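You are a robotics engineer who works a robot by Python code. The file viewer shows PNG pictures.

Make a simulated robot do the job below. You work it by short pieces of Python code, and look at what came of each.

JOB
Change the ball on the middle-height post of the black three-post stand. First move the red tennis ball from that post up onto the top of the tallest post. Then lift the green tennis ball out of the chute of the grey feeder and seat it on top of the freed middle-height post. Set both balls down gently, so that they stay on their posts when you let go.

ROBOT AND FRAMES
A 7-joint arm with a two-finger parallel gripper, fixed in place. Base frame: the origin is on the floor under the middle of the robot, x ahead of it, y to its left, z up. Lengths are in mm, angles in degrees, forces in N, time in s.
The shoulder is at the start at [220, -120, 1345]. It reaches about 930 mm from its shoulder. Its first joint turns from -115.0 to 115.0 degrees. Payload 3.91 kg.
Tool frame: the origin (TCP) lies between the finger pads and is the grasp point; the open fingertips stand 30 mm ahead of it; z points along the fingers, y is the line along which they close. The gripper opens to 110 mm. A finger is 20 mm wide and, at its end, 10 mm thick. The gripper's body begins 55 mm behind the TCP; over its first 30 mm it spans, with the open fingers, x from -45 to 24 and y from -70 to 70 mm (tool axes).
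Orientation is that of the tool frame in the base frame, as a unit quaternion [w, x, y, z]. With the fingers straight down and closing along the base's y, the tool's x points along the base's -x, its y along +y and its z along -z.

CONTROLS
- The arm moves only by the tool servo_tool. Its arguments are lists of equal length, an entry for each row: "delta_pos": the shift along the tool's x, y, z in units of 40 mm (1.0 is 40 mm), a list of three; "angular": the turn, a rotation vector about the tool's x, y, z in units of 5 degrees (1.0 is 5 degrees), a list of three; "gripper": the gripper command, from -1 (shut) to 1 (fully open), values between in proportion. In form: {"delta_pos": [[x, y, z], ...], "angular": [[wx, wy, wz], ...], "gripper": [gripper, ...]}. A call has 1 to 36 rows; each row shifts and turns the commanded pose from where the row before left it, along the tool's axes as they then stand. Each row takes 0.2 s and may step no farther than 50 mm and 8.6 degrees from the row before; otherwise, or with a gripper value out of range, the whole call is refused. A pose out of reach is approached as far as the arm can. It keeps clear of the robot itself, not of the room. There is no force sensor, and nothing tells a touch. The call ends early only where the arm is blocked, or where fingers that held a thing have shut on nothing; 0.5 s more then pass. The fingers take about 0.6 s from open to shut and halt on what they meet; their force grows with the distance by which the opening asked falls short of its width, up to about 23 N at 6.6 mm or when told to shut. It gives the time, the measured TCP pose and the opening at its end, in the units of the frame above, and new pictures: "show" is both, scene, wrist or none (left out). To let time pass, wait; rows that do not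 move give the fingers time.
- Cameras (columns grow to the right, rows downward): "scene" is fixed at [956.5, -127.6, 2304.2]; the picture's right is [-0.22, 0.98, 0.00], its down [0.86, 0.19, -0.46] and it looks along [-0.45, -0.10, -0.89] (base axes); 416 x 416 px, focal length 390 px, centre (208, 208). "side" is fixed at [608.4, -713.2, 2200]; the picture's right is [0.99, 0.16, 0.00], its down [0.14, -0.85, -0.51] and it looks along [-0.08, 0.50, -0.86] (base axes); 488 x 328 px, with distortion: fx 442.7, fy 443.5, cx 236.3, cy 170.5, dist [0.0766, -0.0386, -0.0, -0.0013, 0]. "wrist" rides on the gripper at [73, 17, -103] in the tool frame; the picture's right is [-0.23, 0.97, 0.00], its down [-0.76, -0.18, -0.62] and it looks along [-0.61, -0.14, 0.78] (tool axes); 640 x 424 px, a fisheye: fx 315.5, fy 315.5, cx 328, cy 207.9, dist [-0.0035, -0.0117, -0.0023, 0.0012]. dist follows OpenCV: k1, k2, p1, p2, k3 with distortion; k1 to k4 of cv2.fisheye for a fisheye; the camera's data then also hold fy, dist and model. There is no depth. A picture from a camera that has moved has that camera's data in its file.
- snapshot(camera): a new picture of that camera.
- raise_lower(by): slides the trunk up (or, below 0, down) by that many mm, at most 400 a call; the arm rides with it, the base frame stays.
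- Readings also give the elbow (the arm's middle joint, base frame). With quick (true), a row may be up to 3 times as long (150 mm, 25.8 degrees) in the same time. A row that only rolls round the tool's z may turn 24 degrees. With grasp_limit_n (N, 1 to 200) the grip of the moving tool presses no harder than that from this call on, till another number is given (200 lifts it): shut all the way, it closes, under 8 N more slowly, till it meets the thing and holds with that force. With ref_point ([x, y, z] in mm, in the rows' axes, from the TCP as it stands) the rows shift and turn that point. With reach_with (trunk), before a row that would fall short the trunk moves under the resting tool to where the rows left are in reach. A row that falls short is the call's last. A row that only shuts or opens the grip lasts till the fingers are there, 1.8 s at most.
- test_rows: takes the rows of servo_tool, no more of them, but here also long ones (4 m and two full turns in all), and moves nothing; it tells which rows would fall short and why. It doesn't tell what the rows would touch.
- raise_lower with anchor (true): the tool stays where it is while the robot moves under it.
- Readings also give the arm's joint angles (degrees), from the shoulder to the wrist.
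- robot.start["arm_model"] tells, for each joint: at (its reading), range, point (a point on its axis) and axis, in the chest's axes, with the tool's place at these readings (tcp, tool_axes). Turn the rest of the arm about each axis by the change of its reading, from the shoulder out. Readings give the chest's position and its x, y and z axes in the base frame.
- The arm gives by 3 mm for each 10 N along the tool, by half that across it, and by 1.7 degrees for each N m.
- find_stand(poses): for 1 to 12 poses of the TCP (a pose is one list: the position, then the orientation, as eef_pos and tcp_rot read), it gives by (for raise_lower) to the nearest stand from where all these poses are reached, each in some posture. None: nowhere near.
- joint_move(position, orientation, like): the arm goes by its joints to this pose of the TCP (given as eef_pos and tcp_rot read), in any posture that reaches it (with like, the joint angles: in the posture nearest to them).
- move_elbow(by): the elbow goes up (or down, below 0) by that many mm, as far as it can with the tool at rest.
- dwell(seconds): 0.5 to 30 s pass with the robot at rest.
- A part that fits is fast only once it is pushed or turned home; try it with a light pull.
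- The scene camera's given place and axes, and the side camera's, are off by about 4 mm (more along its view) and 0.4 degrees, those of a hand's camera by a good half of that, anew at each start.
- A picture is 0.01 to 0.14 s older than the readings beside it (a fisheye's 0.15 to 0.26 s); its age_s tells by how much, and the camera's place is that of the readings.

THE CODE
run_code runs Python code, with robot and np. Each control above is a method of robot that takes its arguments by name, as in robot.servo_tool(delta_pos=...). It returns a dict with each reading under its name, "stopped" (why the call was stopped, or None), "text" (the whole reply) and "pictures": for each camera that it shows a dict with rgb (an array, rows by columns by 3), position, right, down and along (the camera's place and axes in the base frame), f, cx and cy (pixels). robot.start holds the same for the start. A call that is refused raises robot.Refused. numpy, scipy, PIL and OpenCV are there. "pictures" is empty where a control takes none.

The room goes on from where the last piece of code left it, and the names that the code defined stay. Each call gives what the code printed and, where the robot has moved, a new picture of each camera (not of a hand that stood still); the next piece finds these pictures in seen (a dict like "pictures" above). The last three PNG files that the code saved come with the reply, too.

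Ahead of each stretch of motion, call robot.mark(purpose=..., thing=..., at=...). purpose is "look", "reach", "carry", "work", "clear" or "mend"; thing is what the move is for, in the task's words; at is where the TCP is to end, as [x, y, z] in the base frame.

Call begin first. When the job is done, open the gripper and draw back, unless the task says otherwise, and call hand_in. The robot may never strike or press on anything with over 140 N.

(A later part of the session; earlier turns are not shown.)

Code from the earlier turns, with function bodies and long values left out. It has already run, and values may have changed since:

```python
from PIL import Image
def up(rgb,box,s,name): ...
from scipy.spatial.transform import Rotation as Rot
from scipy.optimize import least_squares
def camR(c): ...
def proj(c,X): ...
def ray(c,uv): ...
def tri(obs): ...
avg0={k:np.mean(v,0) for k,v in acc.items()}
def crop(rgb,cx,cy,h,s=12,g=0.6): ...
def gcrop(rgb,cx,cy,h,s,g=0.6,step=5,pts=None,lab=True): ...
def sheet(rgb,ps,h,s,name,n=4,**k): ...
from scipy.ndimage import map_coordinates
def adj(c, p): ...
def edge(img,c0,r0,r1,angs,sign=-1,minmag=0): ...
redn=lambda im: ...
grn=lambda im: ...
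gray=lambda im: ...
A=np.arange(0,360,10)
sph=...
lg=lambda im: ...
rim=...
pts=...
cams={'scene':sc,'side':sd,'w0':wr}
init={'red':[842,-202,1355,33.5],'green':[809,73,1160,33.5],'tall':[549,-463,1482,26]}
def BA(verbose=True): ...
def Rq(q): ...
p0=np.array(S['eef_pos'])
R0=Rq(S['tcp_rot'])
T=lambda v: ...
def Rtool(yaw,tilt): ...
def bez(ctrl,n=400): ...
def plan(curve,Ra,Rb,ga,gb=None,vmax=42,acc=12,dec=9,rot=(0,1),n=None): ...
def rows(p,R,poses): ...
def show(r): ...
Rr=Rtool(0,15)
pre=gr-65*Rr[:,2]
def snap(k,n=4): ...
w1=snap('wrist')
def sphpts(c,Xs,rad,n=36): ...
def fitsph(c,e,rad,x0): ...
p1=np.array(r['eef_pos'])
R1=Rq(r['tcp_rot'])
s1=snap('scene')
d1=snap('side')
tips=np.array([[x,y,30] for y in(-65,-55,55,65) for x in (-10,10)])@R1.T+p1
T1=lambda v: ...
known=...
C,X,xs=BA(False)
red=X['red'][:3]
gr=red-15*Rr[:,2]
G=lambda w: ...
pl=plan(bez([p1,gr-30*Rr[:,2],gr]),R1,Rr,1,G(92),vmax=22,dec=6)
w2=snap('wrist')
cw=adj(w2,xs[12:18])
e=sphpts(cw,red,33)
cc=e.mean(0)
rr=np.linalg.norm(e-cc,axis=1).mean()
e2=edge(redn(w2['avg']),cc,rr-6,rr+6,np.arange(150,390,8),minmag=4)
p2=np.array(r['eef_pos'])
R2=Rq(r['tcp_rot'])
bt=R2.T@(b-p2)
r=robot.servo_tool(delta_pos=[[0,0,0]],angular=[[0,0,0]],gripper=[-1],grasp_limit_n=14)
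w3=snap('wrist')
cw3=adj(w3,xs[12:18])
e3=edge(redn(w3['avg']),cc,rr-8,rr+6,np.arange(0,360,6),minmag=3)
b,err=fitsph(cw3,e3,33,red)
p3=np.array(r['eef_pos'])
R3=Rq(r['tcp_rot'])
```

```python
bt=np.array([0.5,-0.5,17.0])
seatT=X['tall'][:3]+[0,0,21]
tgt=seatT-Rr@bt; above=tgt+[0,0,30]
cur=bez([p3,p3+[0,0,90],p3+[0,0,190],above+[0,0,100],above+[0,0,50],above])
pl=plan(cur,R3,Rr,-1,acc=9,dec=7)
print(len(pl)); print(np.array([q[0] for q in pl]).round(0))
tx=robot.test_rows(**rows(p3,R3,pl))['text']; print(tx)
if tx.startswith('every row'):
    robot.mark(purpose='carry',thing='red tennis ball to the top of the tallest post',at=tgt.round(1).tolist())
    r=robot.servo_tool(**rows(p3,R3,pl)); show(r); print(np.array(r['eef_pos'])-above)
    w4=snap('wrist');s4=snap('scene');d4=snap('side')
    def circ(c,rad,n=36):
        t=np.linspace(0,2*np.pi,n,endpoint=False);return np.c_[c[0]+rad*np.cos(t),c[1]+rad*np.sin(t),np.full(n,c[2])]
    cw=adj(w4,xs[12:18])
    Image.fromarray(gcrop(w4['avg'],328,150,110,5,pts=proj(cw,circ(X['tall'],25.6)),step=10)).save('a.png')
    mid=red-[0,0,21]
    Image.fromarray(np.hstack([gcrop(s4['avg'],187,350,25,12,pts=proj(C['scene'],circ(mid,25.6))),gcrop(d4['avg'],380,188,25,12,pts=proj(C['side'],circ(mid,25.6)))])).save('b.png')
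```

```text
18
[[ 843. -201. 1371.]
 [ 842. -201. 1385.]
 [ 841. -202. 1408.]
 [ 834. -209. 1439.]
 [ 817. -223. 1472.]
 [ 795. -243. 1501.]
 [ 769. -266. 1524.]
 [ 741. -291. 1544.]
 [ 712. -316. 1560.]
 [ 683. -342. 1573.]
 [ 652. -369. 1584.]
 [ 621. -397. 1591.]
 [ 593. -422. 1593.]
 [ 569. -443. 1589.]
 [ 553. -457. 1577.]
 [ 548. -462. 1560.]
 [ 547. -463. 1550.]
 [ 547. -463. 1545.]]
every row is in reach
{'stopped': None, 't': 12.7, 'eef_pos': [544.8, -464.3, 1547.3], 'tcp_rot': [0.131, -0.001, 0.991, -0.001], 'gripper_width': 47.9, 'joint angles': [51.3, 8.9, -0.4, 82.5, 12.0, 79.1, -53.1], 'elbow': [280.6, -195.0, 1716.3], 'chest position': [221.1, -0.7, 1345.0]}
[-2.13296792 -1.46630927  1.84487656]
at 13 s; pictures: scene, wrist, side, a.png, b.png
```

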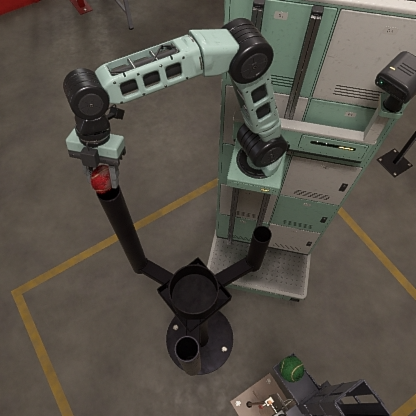

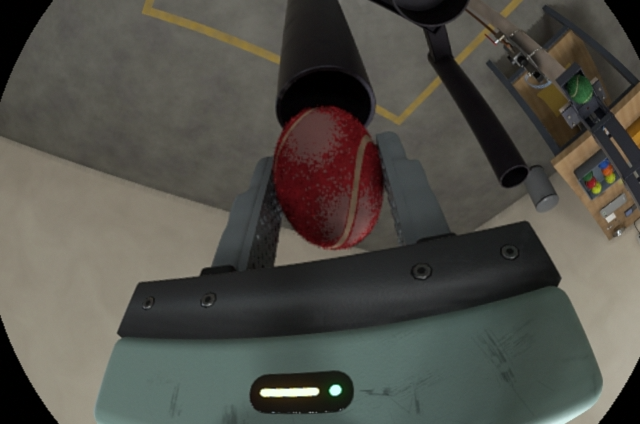

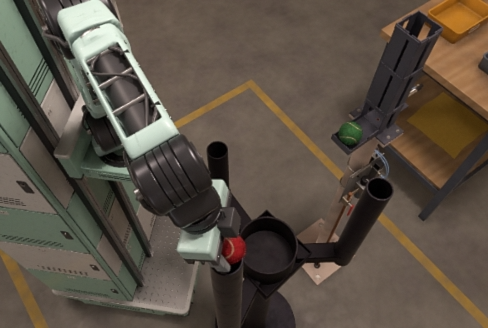

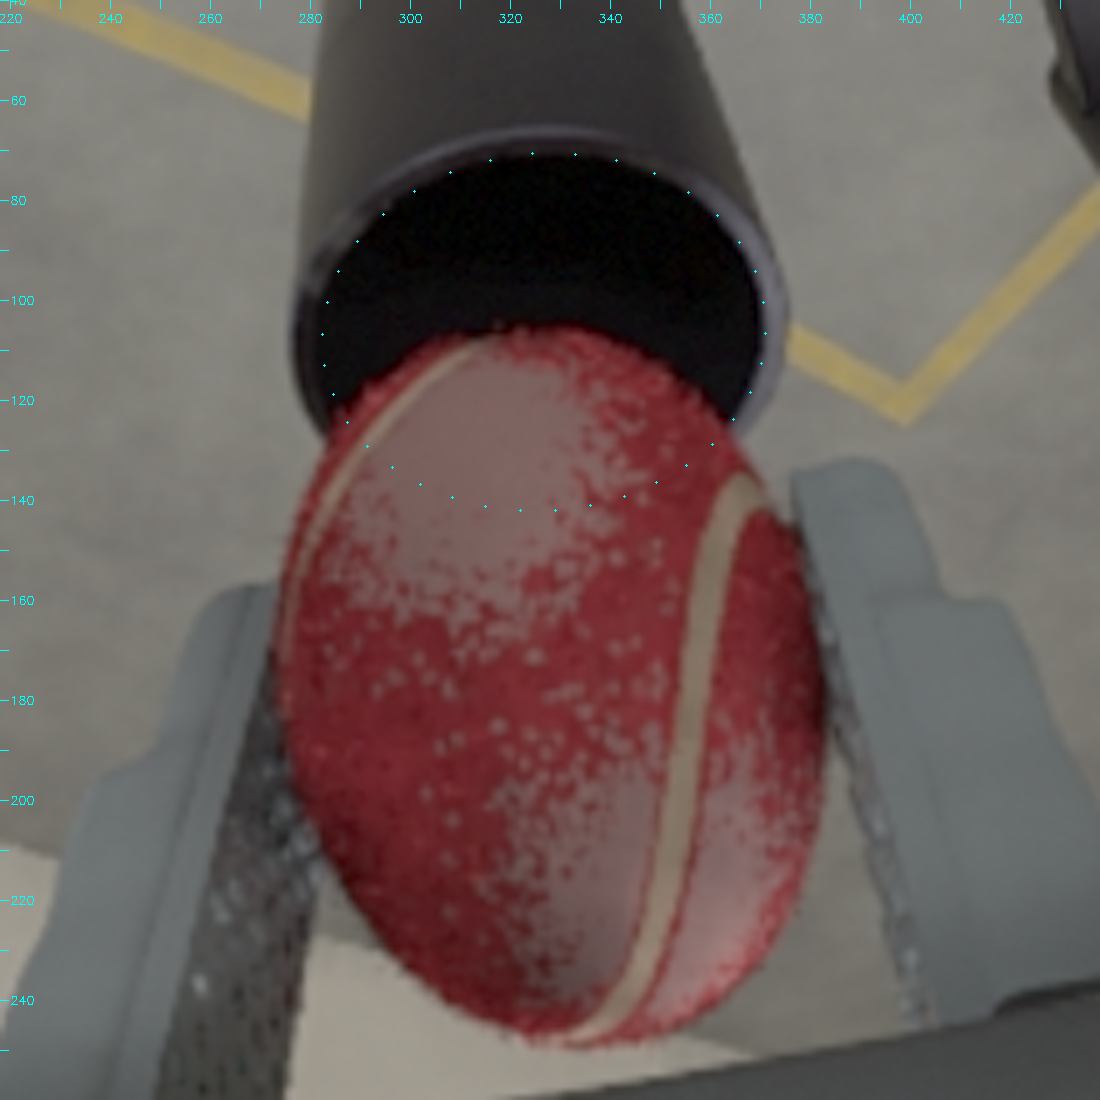

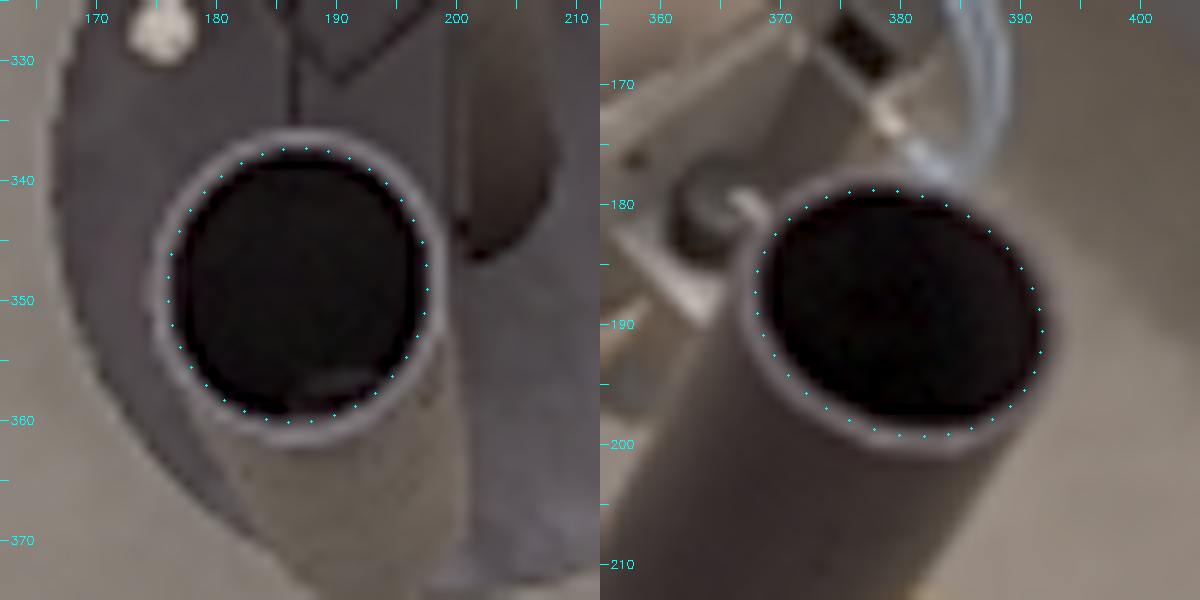

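```python
p4=np.array(r['eef_pos']);R4=Rq(r['tcp_rot'])
# chain of commanded poses, if each call goes on from the last commanded pose
def comp(pc,Rc,pm,Rm,pt,Rt): return pc+Rc@Rm.T@(pt-pm), Rc@Rm.T@Rt
pc,Rc=p0,np.diag([-1.,1,-1])
for pm,Rm,pt,pe,Re in [(p0,R0,pre,p1,R1),(p1,R1,gr,p3,R3),(p3,R3,above,p4,R4)]:
    pc,Rc=comp(pc,Rc,pm,Rm,pt,Rr); print('chain err',(pe-pc).round(1),np.degrees(Rot.from_matrix(Rc.T@Re).as_rotvec()).round(2),'reset err',(pe-pt).round(1),np.degrees(Rot.from_matrix(Rr.T@Re).as_rotvec()).round(2))
cams['w4']=w4
cw=adj(w4,xs[12:18])
def rimedge(c,img,ctr,rad,angs,w=2.0):
    out=[];rs=np.arange(rad-w,rad+w,.05)
    for a in np.radians(angs):
        uv=proj(c,np.c_[ctr[0]+rs*np.cos(a),ctr[1]+rs*np.sin(a),np.full(len(rs),ctr[2])])
        v=map_coordinates(img,[uv[:,1]-.5,uv[:,0]-.5],order=3);g=np.convolve(np.gradient(v),np.ones(9)/9,'same');i=np.argmax(g)
        if 4<i<len(rs)-5: out.append(uv[i])
    return np.array(out)
e4=rimedge(cw,lg(w4['avg']),X['tall'],25.6,np.arange(70,295,8))
rim['tall'].append(('w4',e4))
init['mid']=[*mid,25.5]
rim['mid']=[('scene',rimedge(C['scene'],gray(s4['avg']),mid,25.5,A,3.5)),('side',rimedge(C['side'],gray(d4['avg']),mid,25.5,A,3.5))]
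C,X,xs=BA(False)
print({k:X[k].round(1) for k in ['red','green','tall','mid']},xs[:18].round(2))
```

```text
chain err [-0.4  0.3 -1.8] [0.13 0.05 0.1 ] reset err [ 0.1  0.3 -1.1] [ 0.13 -0.06  0.1 ]
chain err [-0.4  1.5 -1.5] [-0.08  0.24  0.24] reset err [0.1 1.3 0.3] [-0.21  0.18  0.14]
chain err [-2.8  0.7  0.9] [0.01 0.18 0.11] reset err [-2.1 -1.5  1.8] [ 0.1  -0.06 -0.13]
{'red': array([ 846.5, -201.9, 1351.4,   33.1]), 'green': array([ 815.4,   78.1, 1145.3,   32.9]), 'tall': array([ 550.8, -463.4, 1478. ,   25.8]), 'mid': array([ 846.8, -201.5, 1332. ,   26. ])} [ 2.78  2.89  1.07 -0.38  0.03  0.25  0.14 -0.38  5.64 -0.15 -0.01  0.05
 -0.35 -0.16 -2.28  0.02 -0.1   0.08]
at 13 s; pictures: none, as the robot has not moved
```

```python
tgt=np.array([546.0,-463.0,1513.6])
robot.mark(purpose='carry',thing='red tennis ball onto the top of the tallest post',at=tgt.tolist())
pl=plan(bez([p4,tgt+[0,0,15],tgt]),R4,Rr,-1,vmax=10,acc=6,dec=2.5)
r=robot.servo_tool(**rows(p4,R4,pl)); show(r); print(len(pl),np.array(r['eef_pos'])-tgt)
w5=snap('wrist')
Image.fromarray(np.hstack([gcrop(w3['avg'],328,166,100,4,step=10),gcrop(w5['avg'],328,166,100,4,step=10)])).save('a.png')
```

```text
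{'stopped': None, 't': 14.6, 'eef_pos': [547.3, -462.5, 1512.1], 'tcp_rot': [0.131, -0.001, 0.991, -0.001], 'gripper_width': 47.9, 'joint angles': [51.0, 8.7, -0.5, 88.4, 12.2, 73.4, -54.0], 'elbow': [279.0, -194.4, 1715.4], 'chest position': [221.1, -0.7, 1345.0]}
7 [ 1.3  0.5 -1.5]
at 15 s; pictures: scene, wrist, side, a.png
```

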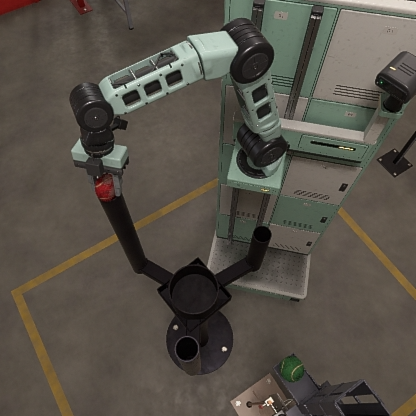

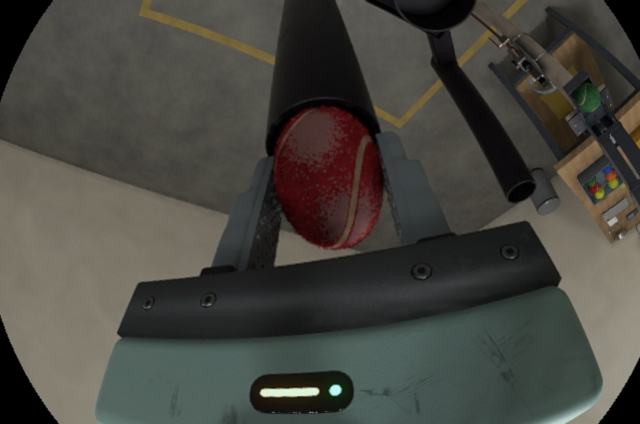

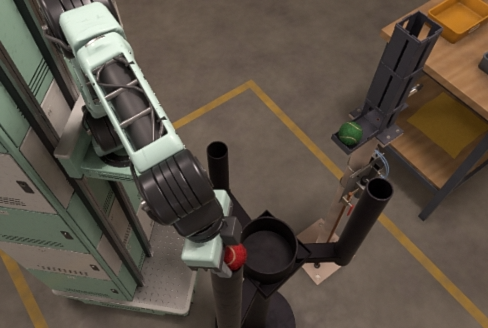

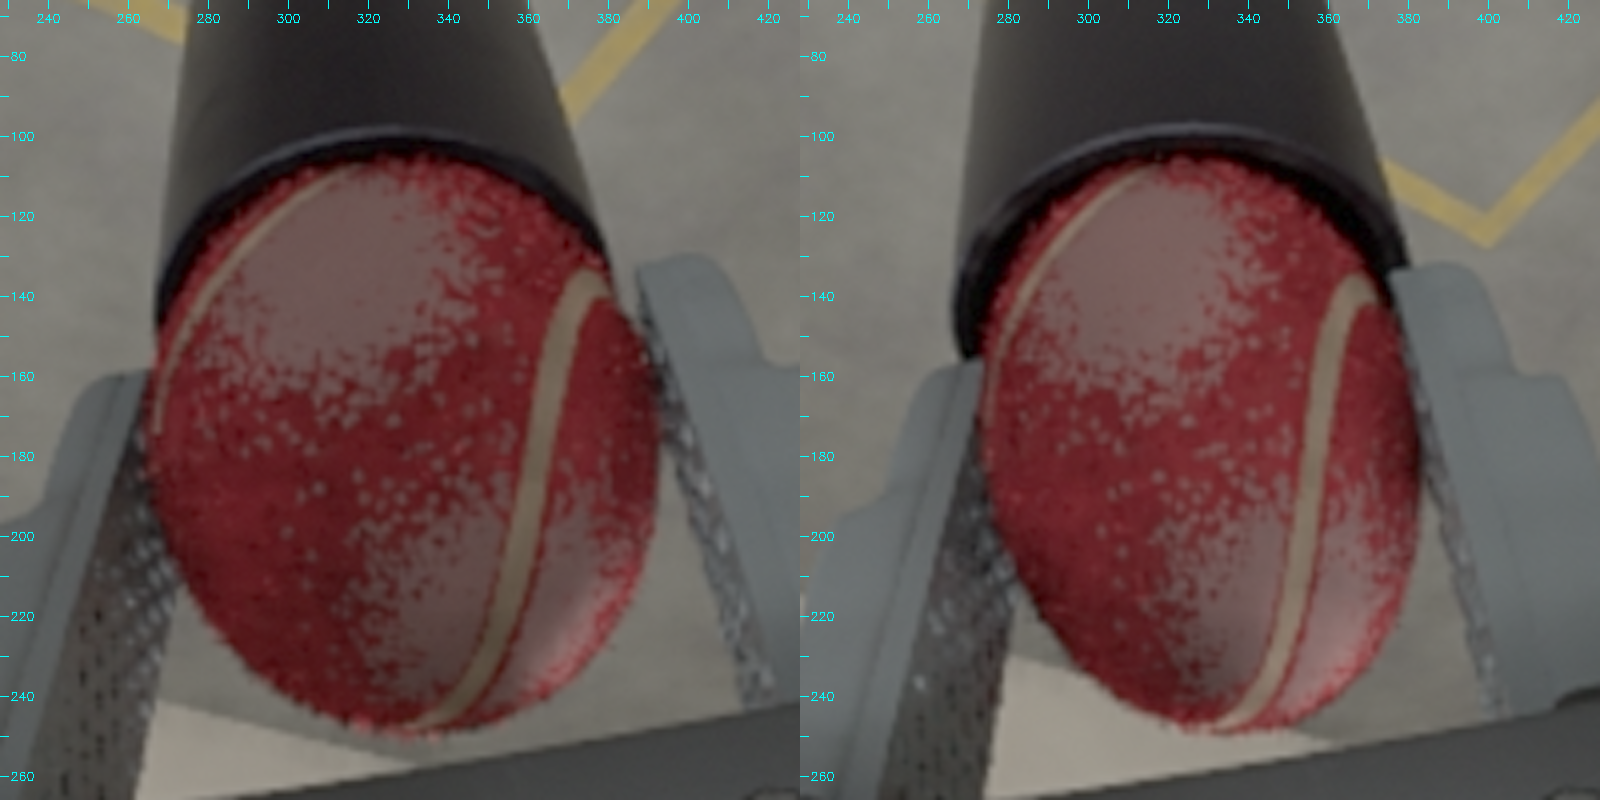

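```python
p5=np.array(r['eef_pos']);R5=Rq(r['tcp_rot'])
robot.mark(purpose='clear',thing='red tennis ball',at=p5.tolist())
ws=[53,58,63,69,79,94]
r=robot.servo_tool(delta_pos=[[0,0,0]]*len(ws),angular=[[0,0,0]]*len(ws),gripper=[G(w) for w in ws]); show(r)
w6=snap('wrist')
g=X['green'][:3]
dv=X['tw2']-X['tw1']; dv2=X['ch1']-X['ch2']; print(np.degrees(np.arctan2(dv[0],-dv[1])),np.degrees(np.arctan2(dv2[0],-dv2[1])))
u=np.array([np.cos(np.radians(44.5)),np.sin(np.radians(44.5)),0]);v=np.array([-u[1],u[0],0]);F=np.c_[u,v,[0,0,1]]
for k in ['ch1','ch2','tw1','tw2']: print(k,((X[k]-g)@F).round(1))
Image.fromarray(np.hstack([gcrop(avg0['side'],362,128,36,11),gcrop(w6['avg'],588,102,36,11,pts=sphpts(adj(w6,xs[12:18]),g,33))])).save('a.png')
```

```text
{'stopped': None, 't': 17.0, 'eef_pos': [546.8, -462.8, 1511.8], 'tcp_rot': [0.13, 0.0, 0.992, 0.0], 'gripper_width': 94.5, 'joint angles': [51.0, 8.9, -0.5, 88.2, 12.2, 73.8, -54.0], 'elbow': [280.2, -194.2, 1715.0], 'chest position': [221.0, -0.7, 1345.0]}
44.71210857397508 43.947714758074426
ch1 [-30.3 -37.1 -21.1]
ch2 [-29.6  35.  -23.5]
tw1 [ 77.2  39.9 324.9]
tw2 [ 77.5 -37.2 327.3]
at 17 s; pictures: scene, wrist, side, a.png
```

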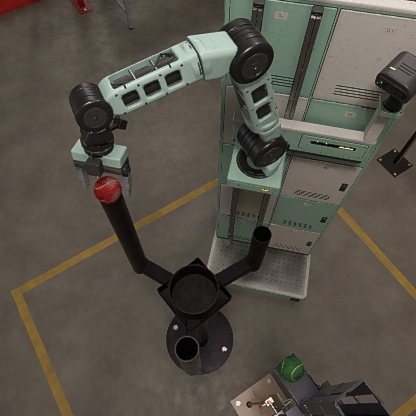

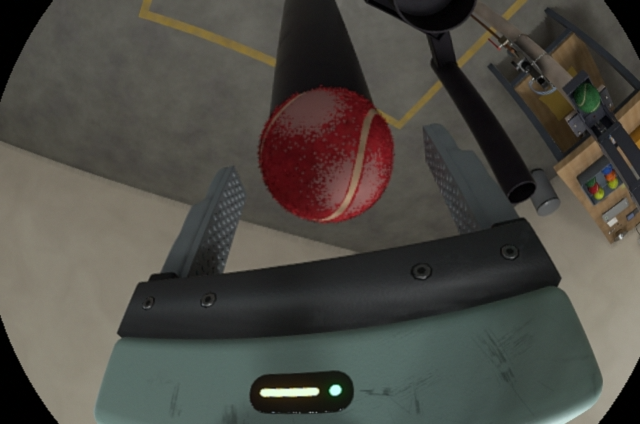

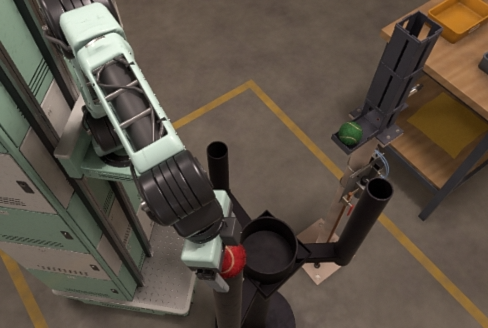

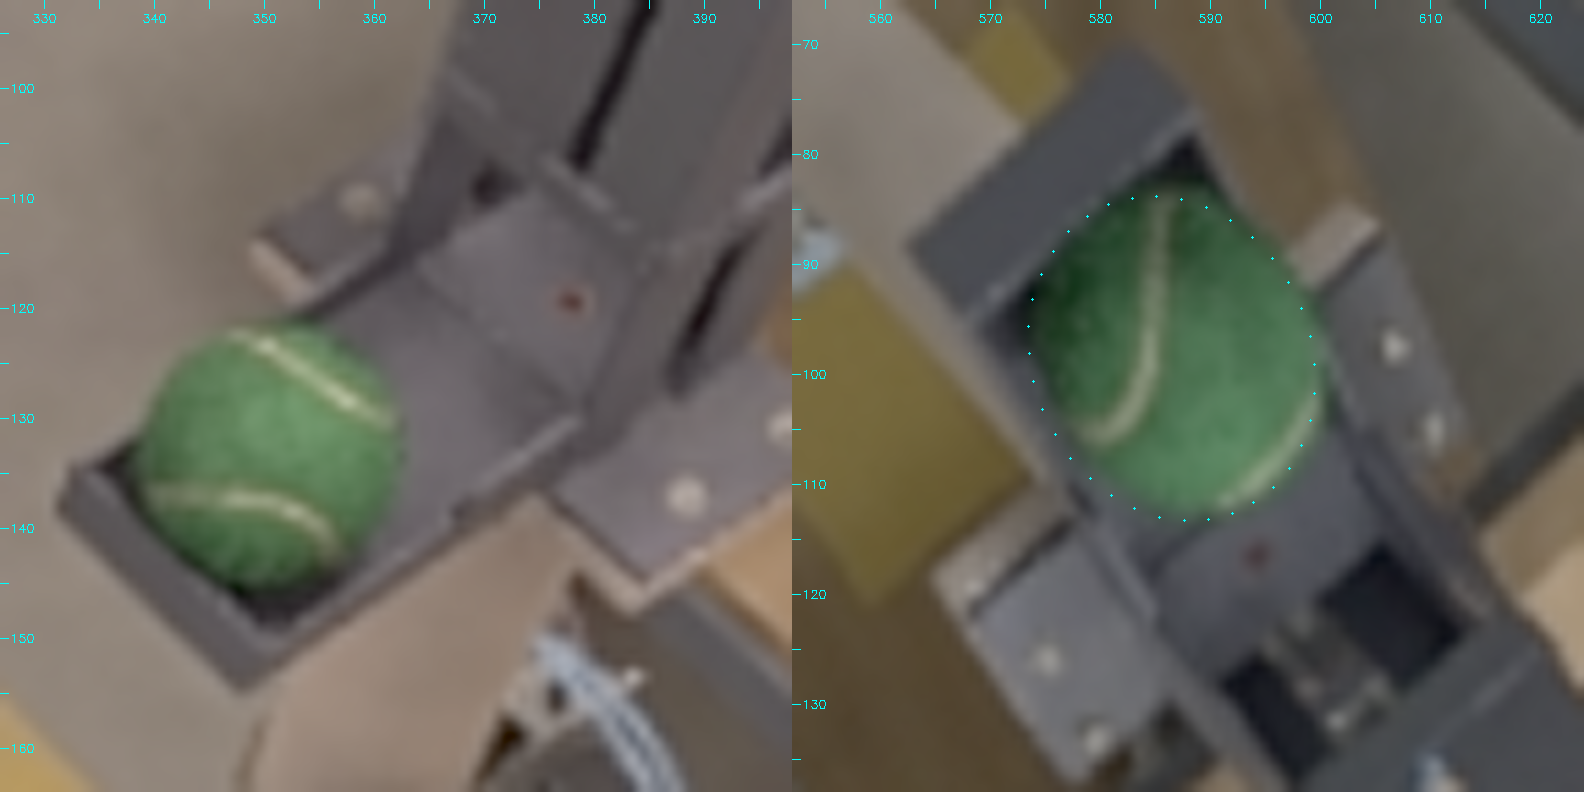

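```python
w6=snap('wrist');s6=snap('scene');d6=snap('side')
cw=adj(w6,xs[12:18])
e6=edge(redn(w6['avg']),(326.5,155),62,73,np.arange(0,360,6),minmag=4)
for rad in (32.3,33): 
    b,err=fitsph(cw,e6,rad,seatT); print(b,err,b-X['tall'][:3])
Image.fromarray(np.hstack([gcrop(w2['avg'],328,166,100,4,step=10),gcrop(w6['avg'],328,166,100,4,step=10,pts=np.r_[e6,proj(cw,circ(X['tall'],28.5))])])).save('a.png')
Image.fromarray(np.hstack([gcrop(s6['avg'],108,190,30,12,pts=proj(C['scene'],circ(X['tall'],28.5))),gcrop(d6['avg'],228,260,30,12,pts=proj(C['side'],circ(X['tall'],28.5)))])).save('b.png')
```

```text
[ 548.68035799 -462.42086089 1484.99642038] 0.6319008421088169 [-2.16100718  1.02639412  6.95879485]
[ 550.90488875 -462.79644941 1482.6098279 ] 0.6319008412216005 [0.06352359 0.6508056  4.57220237]
at 17 s; pictures: a.png, b.png
```

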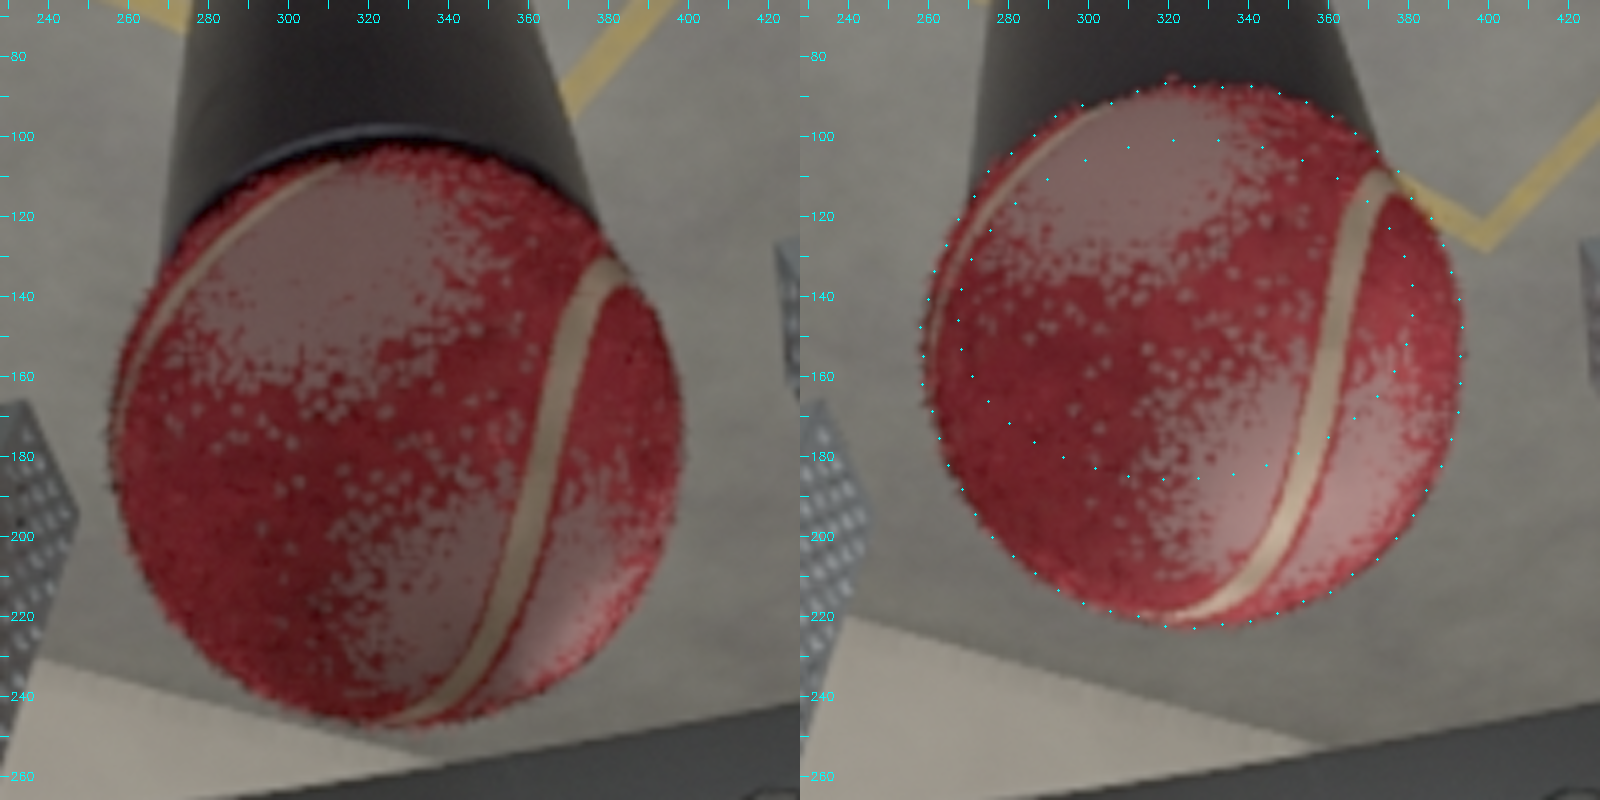

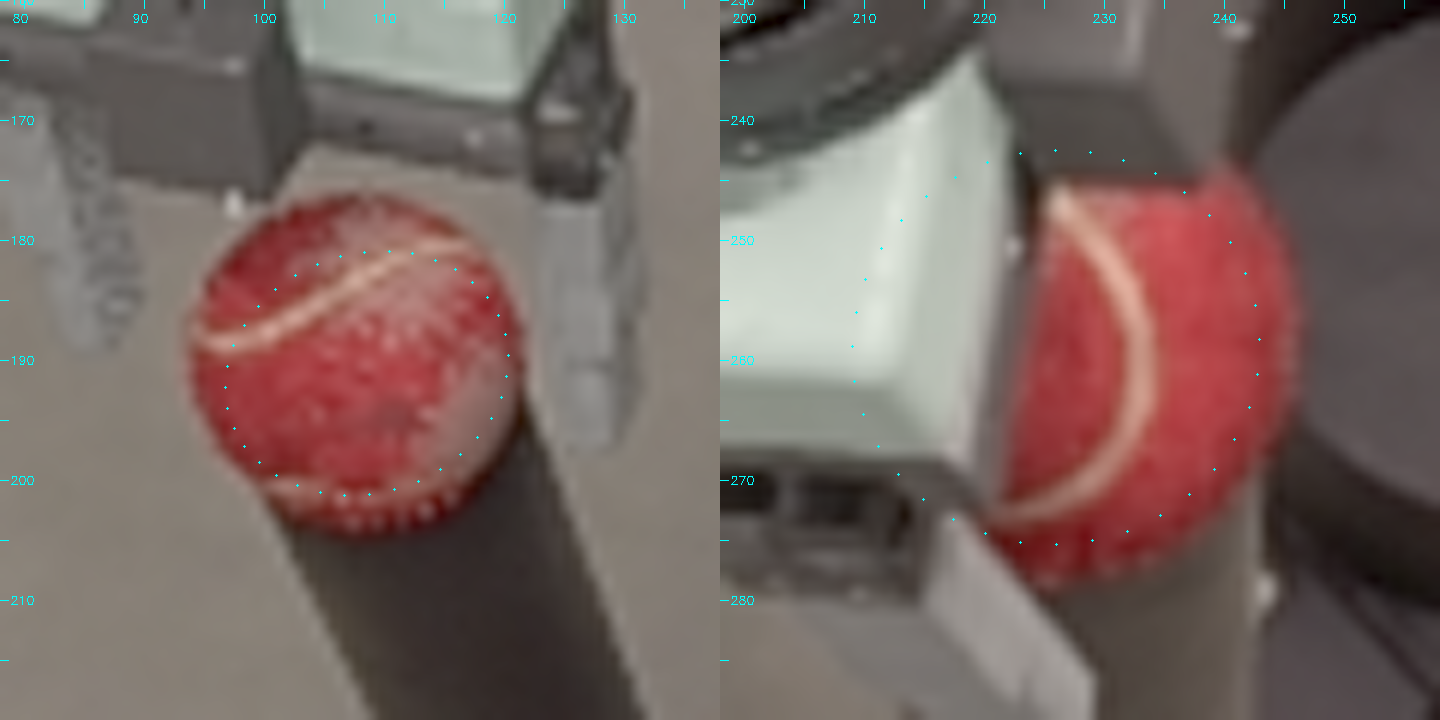

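```python
r=robot.dwell(seconds=2); show(r)
w7=snap('wrist');cw=adj(w7,xs[12:18])
e7=edge(redn(w7['avg']),(326.5,160),55,85,np.arange(0,360,6),minmag=4)
for rad in (32.3,33): 
    b,err=fitsph(cw,e7,rad,seatT); print(b,err,b-X['tall'][:3])
Image.fromarray(np.hstack([gcrop(w6['avg'],328,166,100,4,step=10),gcrop(w7['avg'],328,166,100,4,step=10,pts=e6)])).save('a.png')
```

```text
{'stopped': None, 't': 19.0, 'eef_pos': [546.8, -462.8, 1511.8], 'tcp_rot': [0.13, 0.0, 0.992, 0.0], 'gripper_width': 94.5, 'joint angles': [51.0, 8.9, -0.5, 88.2, 12.2, 73.7, -54.0], 'elbow': [280.2, -194.2, 1715.0], 'chest position': [221.0, -0.7, 1345.0]}
[ 548.79237792 -462.37101772 1487.74355162] 0.6849380200855376 [-2.04898724  1.07623729  9.7059261 ]
[ 551.01717137 -462.74553172 1485.414331  ] 0.6849380201733529 [0.17580621 0.70172329 7.37670548]
at 19 s; pictures: scene, wrist, side, a.png
```

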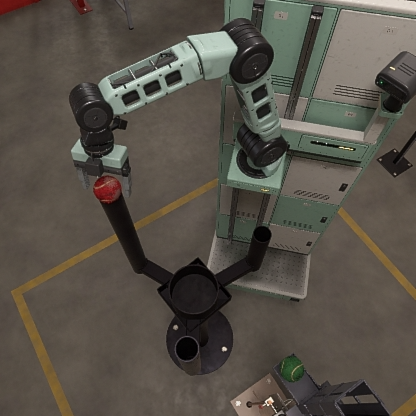

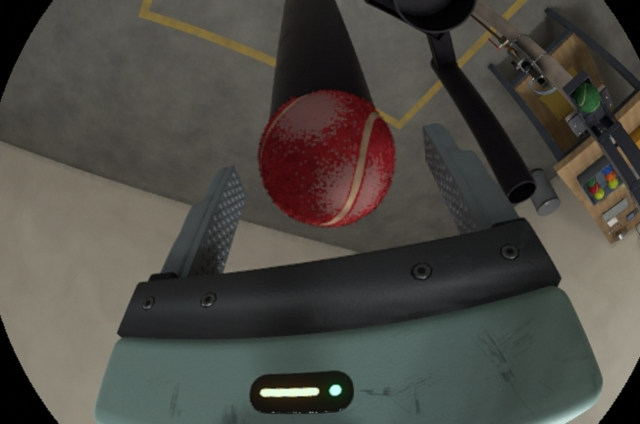

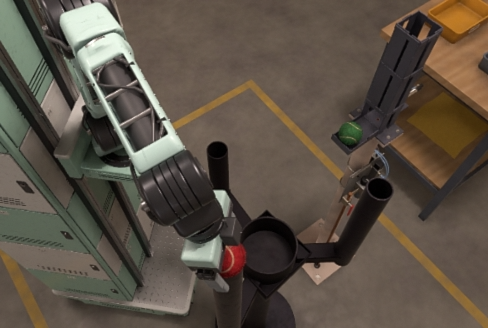

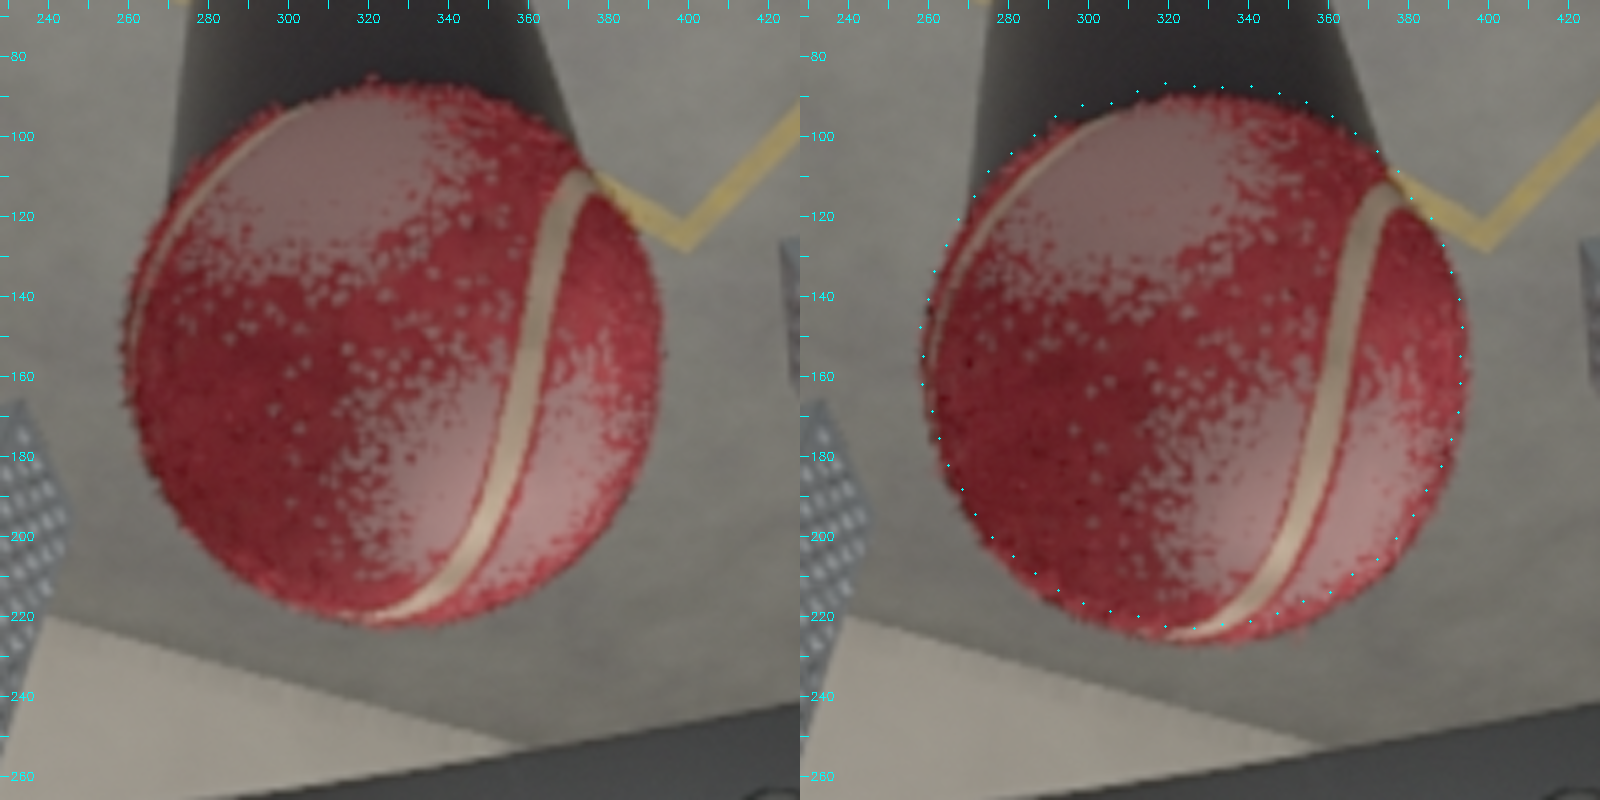

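```python
def onplane(c,uv,n,d):
    dd=ray(c,uv)[0];t=(d-n@c['position'])/(n@dd);return c['position']+t*dd
for uv in [(349.7,151),(358,145),(367,138),(378,130)]: print(((onplane(C['side'],uv,v,v@g-36.5)-g)@F).round(1))
Rg=Rtool(44.5,15)
gg=g-18*Rg[:,2]; preg=gg-65*Rg[:,2]
p7=np.array(r['eef_pos']);R7=Rq(r['tcp_rot'])
upv=np.array([-.1,0,1])
cur=bez([p7,p7+60*upv,p7+110*upv,p7+190*upv,preg-260*Rg[:,2],preg-100*Rg[:,2],preg])
pl=plan(cur,R7,Rg,G(94),acc=10,dec=8,rot=(.2,.88))
for q,Q,_ in pl:
    tp=np.array([[x,y,z] for y in(-57,-47,47,57) for x in (-10,0,10) for z in (-30,-15,0,15,30)])@Q.T+q
    print(q.round(0),'ball gap',(np.linalg.norm(tp-seatT,axis=1).min()-33).round(0),'mid',np.linalg.norm(tp-X['mid'][:3],axis=1).min().round(0))
tx=robot.test_rows(**rows(p7,R7,pl+[(gg,Rg,G(94))]))['text']; print(tx)
```

```text
[-30.4 -36.5 -21. ]
[  0.4 -36.5 -17. ]
[ 32.9 -36.5  -9. ]
[ 74.1 -36.5  -3.1]
[ 546. -463. 1518.] ball gap 14.0 mid 384.0
[ 545. -463. 1533.] ball gap 14.0 mid 391.0
[ 543. -461. 1558.] ball gap 20.0 mid 403.0
[ 546. -446. 1588.] ball gap 32.0 mid 410.0
[ 561. -409. 1599.] ball gap 36.0 mid 391.0
[ 577. -372. 1596.] ball gap 45.0 mid 365.0
[ 593. -335. 1586.] ball gap 67.0 mid 338.0
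[ 610. -299. 1574.] ball gap 98.0 mid 313.0
[ 626. -264. 1559.] ball gap 133.0 mid 290.0
[ 642. -230. 1542.] ball gap 170.0 mid 266.0
[ 658. -196. 1523.] ball gap 205.0 mid 232.0
[ 674. -164. 1503.] ball gap 239.0 mid 200.0
[ 690. -132. 1482.] ball gap 275.0 mid 173.0
[ 705. -101. 1459.] ball gap 312.0 mid 153.0
[ 721.  -71. 1434.] ball gap 350.0 mid 144.0
[ 735.  -43. 1408.] ball gap 388.0 mid 144.0
[ 750.  -16. 1380.] ball gap 425.0 mid 154.0
[ 763.    9. 1350.] ball gap 462.0 mid 170.0
[ 776.   30. 1317.] ball gap 497.0 mid 184.0
[ 786.   46. 1287.] ball gap 525.0 mid 198.0
[ 793.   55. 1261.] ball gap 545.0 mid 210.0
[ 797.   60. 1242.] ball gap 558.0 mid 219.0
[ 799.   62. 1230.] ball gap 566.0 mid 225.0
[ 800.   63. 1225.] ball gap 568.0 mid 227.0
every row is in reach
at 19 s; pictures: scene, wrist, side
```

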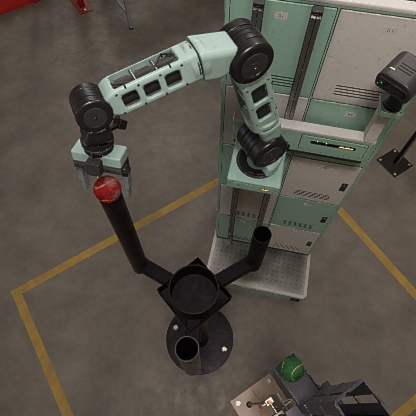

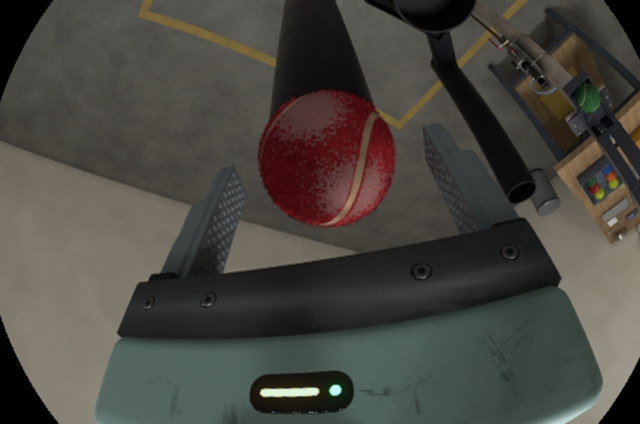

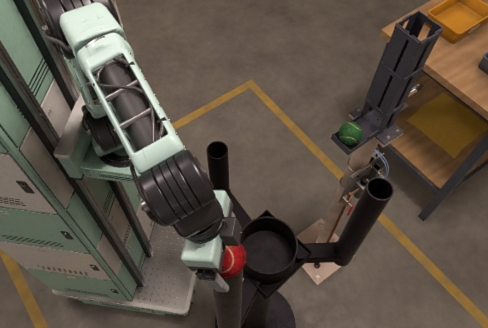

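```python
cur=bez([p7,p7+70*upv,p7+135*upv,p7+215*upv,preg-260*Rg[:,2],preg-100*Rg[:,2],preg])
pl=plan(cur,R7,Rg,G(94),acc=9,dec=8,rot=(.2,.88))
tx=robot.test_rows(**rows(p7,R7,pl))['text']; print(tx)
if tx.startswith('every row'):
    robot.mark(purpose='reach',thing='green tennis ball in the chute of the grey feeder',at=gg.round(1).tolist())
    r=robot.servo_tool(**rows(p7,R7,pl)); show(r); print(np.array(r['eef_pos'])-preg)
    w8=snap('wrist');s8=snap('scene');d8=snap('side')
    cw=adj(w8,xs[12:18]); e=sphpts(cw,g,33); cc=e.mean(0)
    Image.fromarray(gcrop(w8['avg'],*cc.astype(int),110,5,pts=e,step=10)).save('a.png')
    def ballpos(colf,guess,ims):
        obs=[]
        for c,im in ims:
            e=sphpts(c,guess,33);cc=e.mean(0);rr=np.linalg.norm(e-cc,axis=1).mean()
            obs.append((c,edge(colf(im),cc,rr-4,rr+4,A,minmag=4)))
        def f(x):
            o=[]
            for c,e in obs:
                vv=x-c['position'];L=np.linalg.norm(vv);o.append((np.arccos(ray(c,e)@vv/L)-np.arcsin(33/L))*c['f'])
            return np.concatenate(o)
        s=least_squares(f,guess,loss='soft_l1',f_scale=.4);return s.x,np.sqrt(np.mean(s.fun**2)),[len(e) for c,e in obs]
    b=ballpos(redn,seatT-[0,0,4],[(C['scene'],s8['avg']),(C['side'],d8['avg'])]);print(b,b[0]-X['tall'][:3])
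    Image.fromarray(np.hstack([gcrop(s8['avg'],108,190,30,10),gcrop(d8['avg'],228,260,30,10)])).save('b.png')
```

```text
every row is in reach
{'stopped': None, 't': 25.0, 'eef_pos': [799.7, 63.3, 1226.5], 'tcp_rot': [0.119, -0.377, 0.917, 0.048], 'gripper_width': 94.5, 'joint angles': [0.8, 42.5, 24.4, 89.2, -15.0, 38.4, -18.3], 'elbow': [503.5, -110.2, 1603.4], 'chest position': [221.6, -0.0, 1344.6]}
[-0.33299891  0.29410245  1.07298902]
(array([ 551.40724528, -463.60185608, 1496.58137619]), np.float64(0.6332131277275739), [36, 36]) [ 0.56588012 -0.15460107 18.54375066]
at 25 s; pictures: scene, wrist, side, a.png, b.png
```

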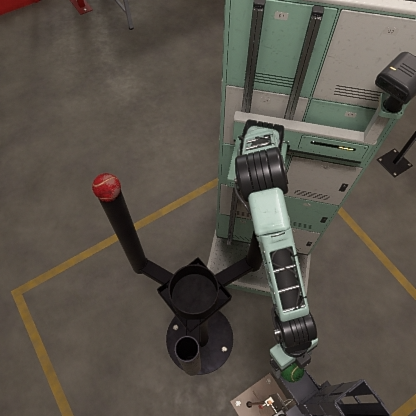

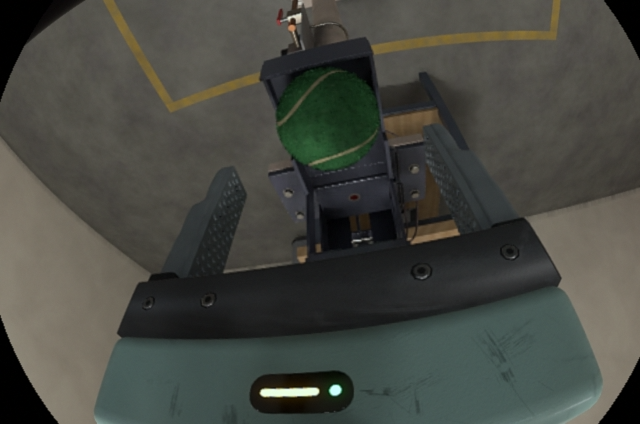

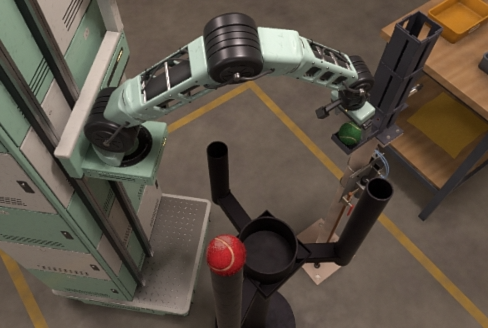

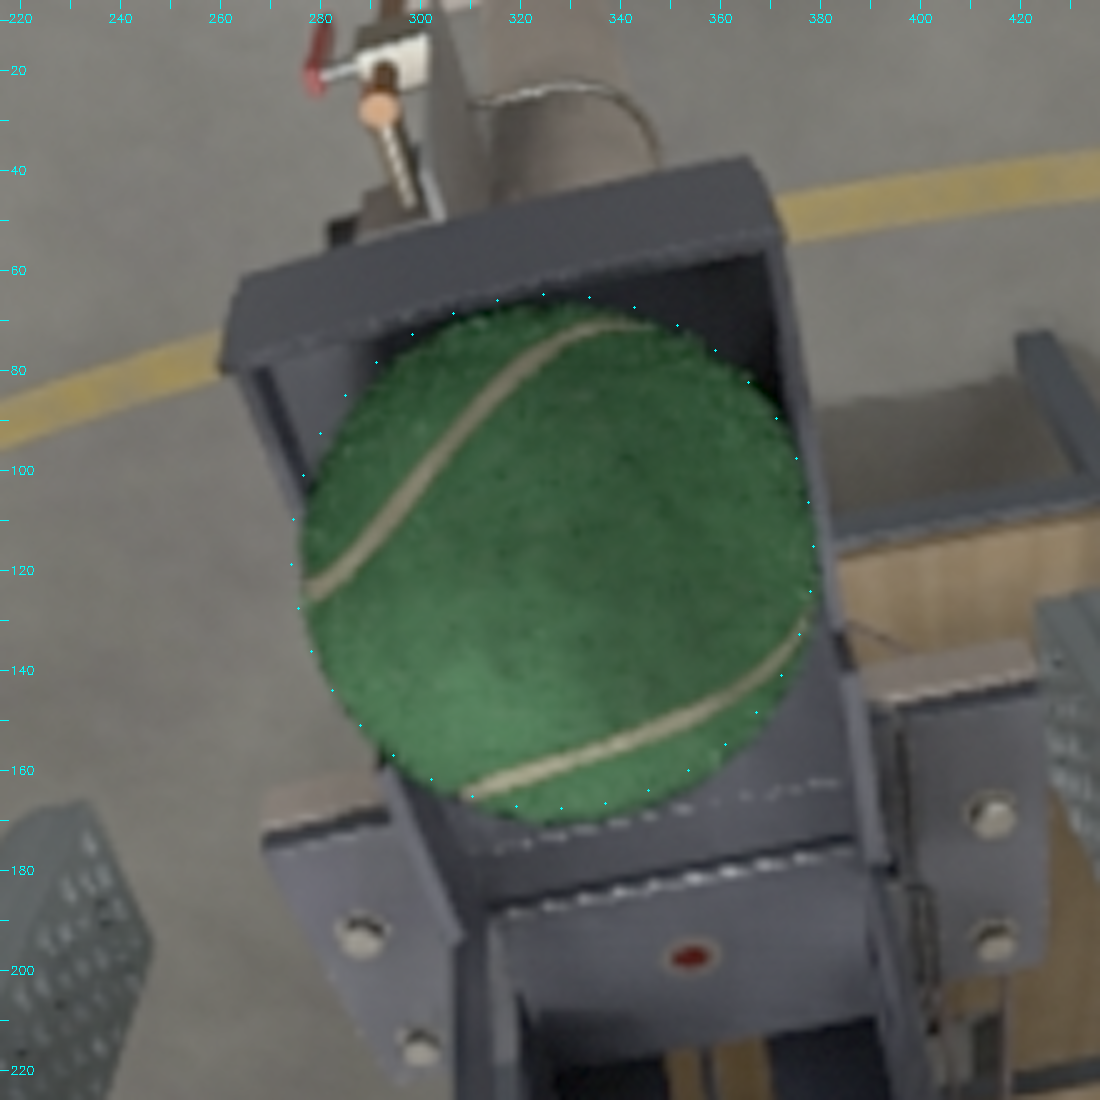

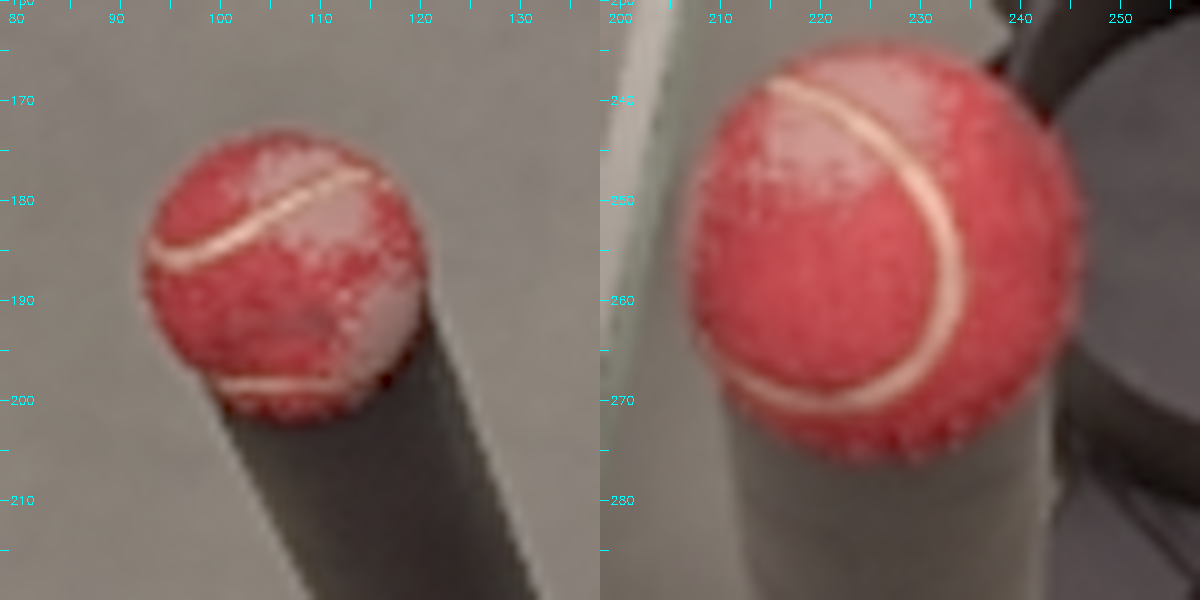

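```python
cams['w8']=w8
e8=edge(grn(w8['avg']),(327.8,118.5),48,55,A,minmag=2)
sph['green'].append(('w8',e8))
pts['ch1']['w8']=(259.8,79.5);pts['ch2']['w8']=(373,52)
C,X,xs=BA(False)
print({k:X[k].round(1) for k in ['red','green','tall','mid','ch1','ch2']},xs[:18].round(2))
print(fitsph(adj(w8,xs[12:18]),e8,32.8,g))
g=X['green'][:3]; assert np.linalg.norm(g-[815.4,78.1,1145.3])<4
gg=g-18*Rg[:,2]
p8=np.array(r['eef_pos']);R8=Rq(r['tcp_rot'])
robot.mark(purpose='reach',thing='green tennis ball in the chute of the grey feeder',at=gg.round(1).tolist())
pl=plan(bez([p8,gg-30*Rg[:,2],gg]),R8,Rg,G(94),G(86),vmax=22,dec=5)
r=robot.servo_tool(**rows(p8,R8,pl)); show(r); print(np.array(r['eef_pos'])-gg)
w9=snap('wrist'); cw=adj(w9,xs[12:18]); e=sphpts(cw,g,33); cc=e.mean(0); rr=np.linalg.norm(e-cc,axis=1).mean()
e9=edge(grn(w9['avg']),cc,rr-6,rr+6,np.arange(0,360,8),minmag=2)
b,err=fitsph(cw,e9,32.6,g); p9=np.array(r['eef_pos']);R9=Rq(r['tcp_rot']); bt=R9.T@(b-p9); print(b,err,bt)
if np.linalg.norm(bt-[0,0,18])<4:
    r=robot.servo_tool(delta_pos=[[0,0,0]],angular=[[0,0,0]],gripper=[G(54)],grasp_limit_n=4); show(r)
```

```text
{'red': array([ 846.5, -201.5, 1351.6,   33.1]), 'green': array([ 815.4,   78.9, 1146. ,   33. ]), 'tall': array([ 550.7, -463.3, 1477.8,   25.8]), 'mid': array([ 846.8, -201.1, 1332.3,   26.1]), 'ch1': array([ 820.4,   31.3, 1126.7]), 'ch2': array([ 769.5,   85.7, 1120.9])} [ 1.63  2.51  0.43 -0.4   0.12  0.23 -0.17  0.86  5.21 -0.04  0.01  0.06
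 -0.5  -0.26 -2.57  0.04 -0.07  0.13]
(array([ 814.81937073,   78.75277873, 1147.35649303]), np.float64(0.4276526561161992))
{'stopped': None, 't': 26.8, 'eef_pos': [812.1, 75.9, 1163.6], 'tcp_rot': [0.121, -0.377, 0.917, 0.049], 'gripper_width': 86.3, 'joint angles': [-2.2, 49.8, 21.7, 86.7, -16.8, 33.3, -17.0], 'elbow': [529.2, -92.1, 1564.4], 'chest position': [221.7, 0.1, 1344.6]}
[0.02603101 0.3091803  0.23124985]
[ 814.16746613   78.29900199 1145.60394703] 1.1224760666694051 [ 1.6087391   0.27629313 18.19953763]
{'stopped': None, 't': 28.9, 'eef_pos': [813.8, 74.9, 1163.4], 'tcp_rot': [0.122, -0.373, 0.918, 0.05], 'gripper_width': 64.0, 'joint angles': [-2.1, 49.7, 21.7, 86.9, -16.6, 32.9, -16.8], 'elbow': [535.9, -95.2, 1562.8], 'chest position': [221.7, 0.1, 1344.5]}
at 29 s; pictures: scene, wrist, side
```

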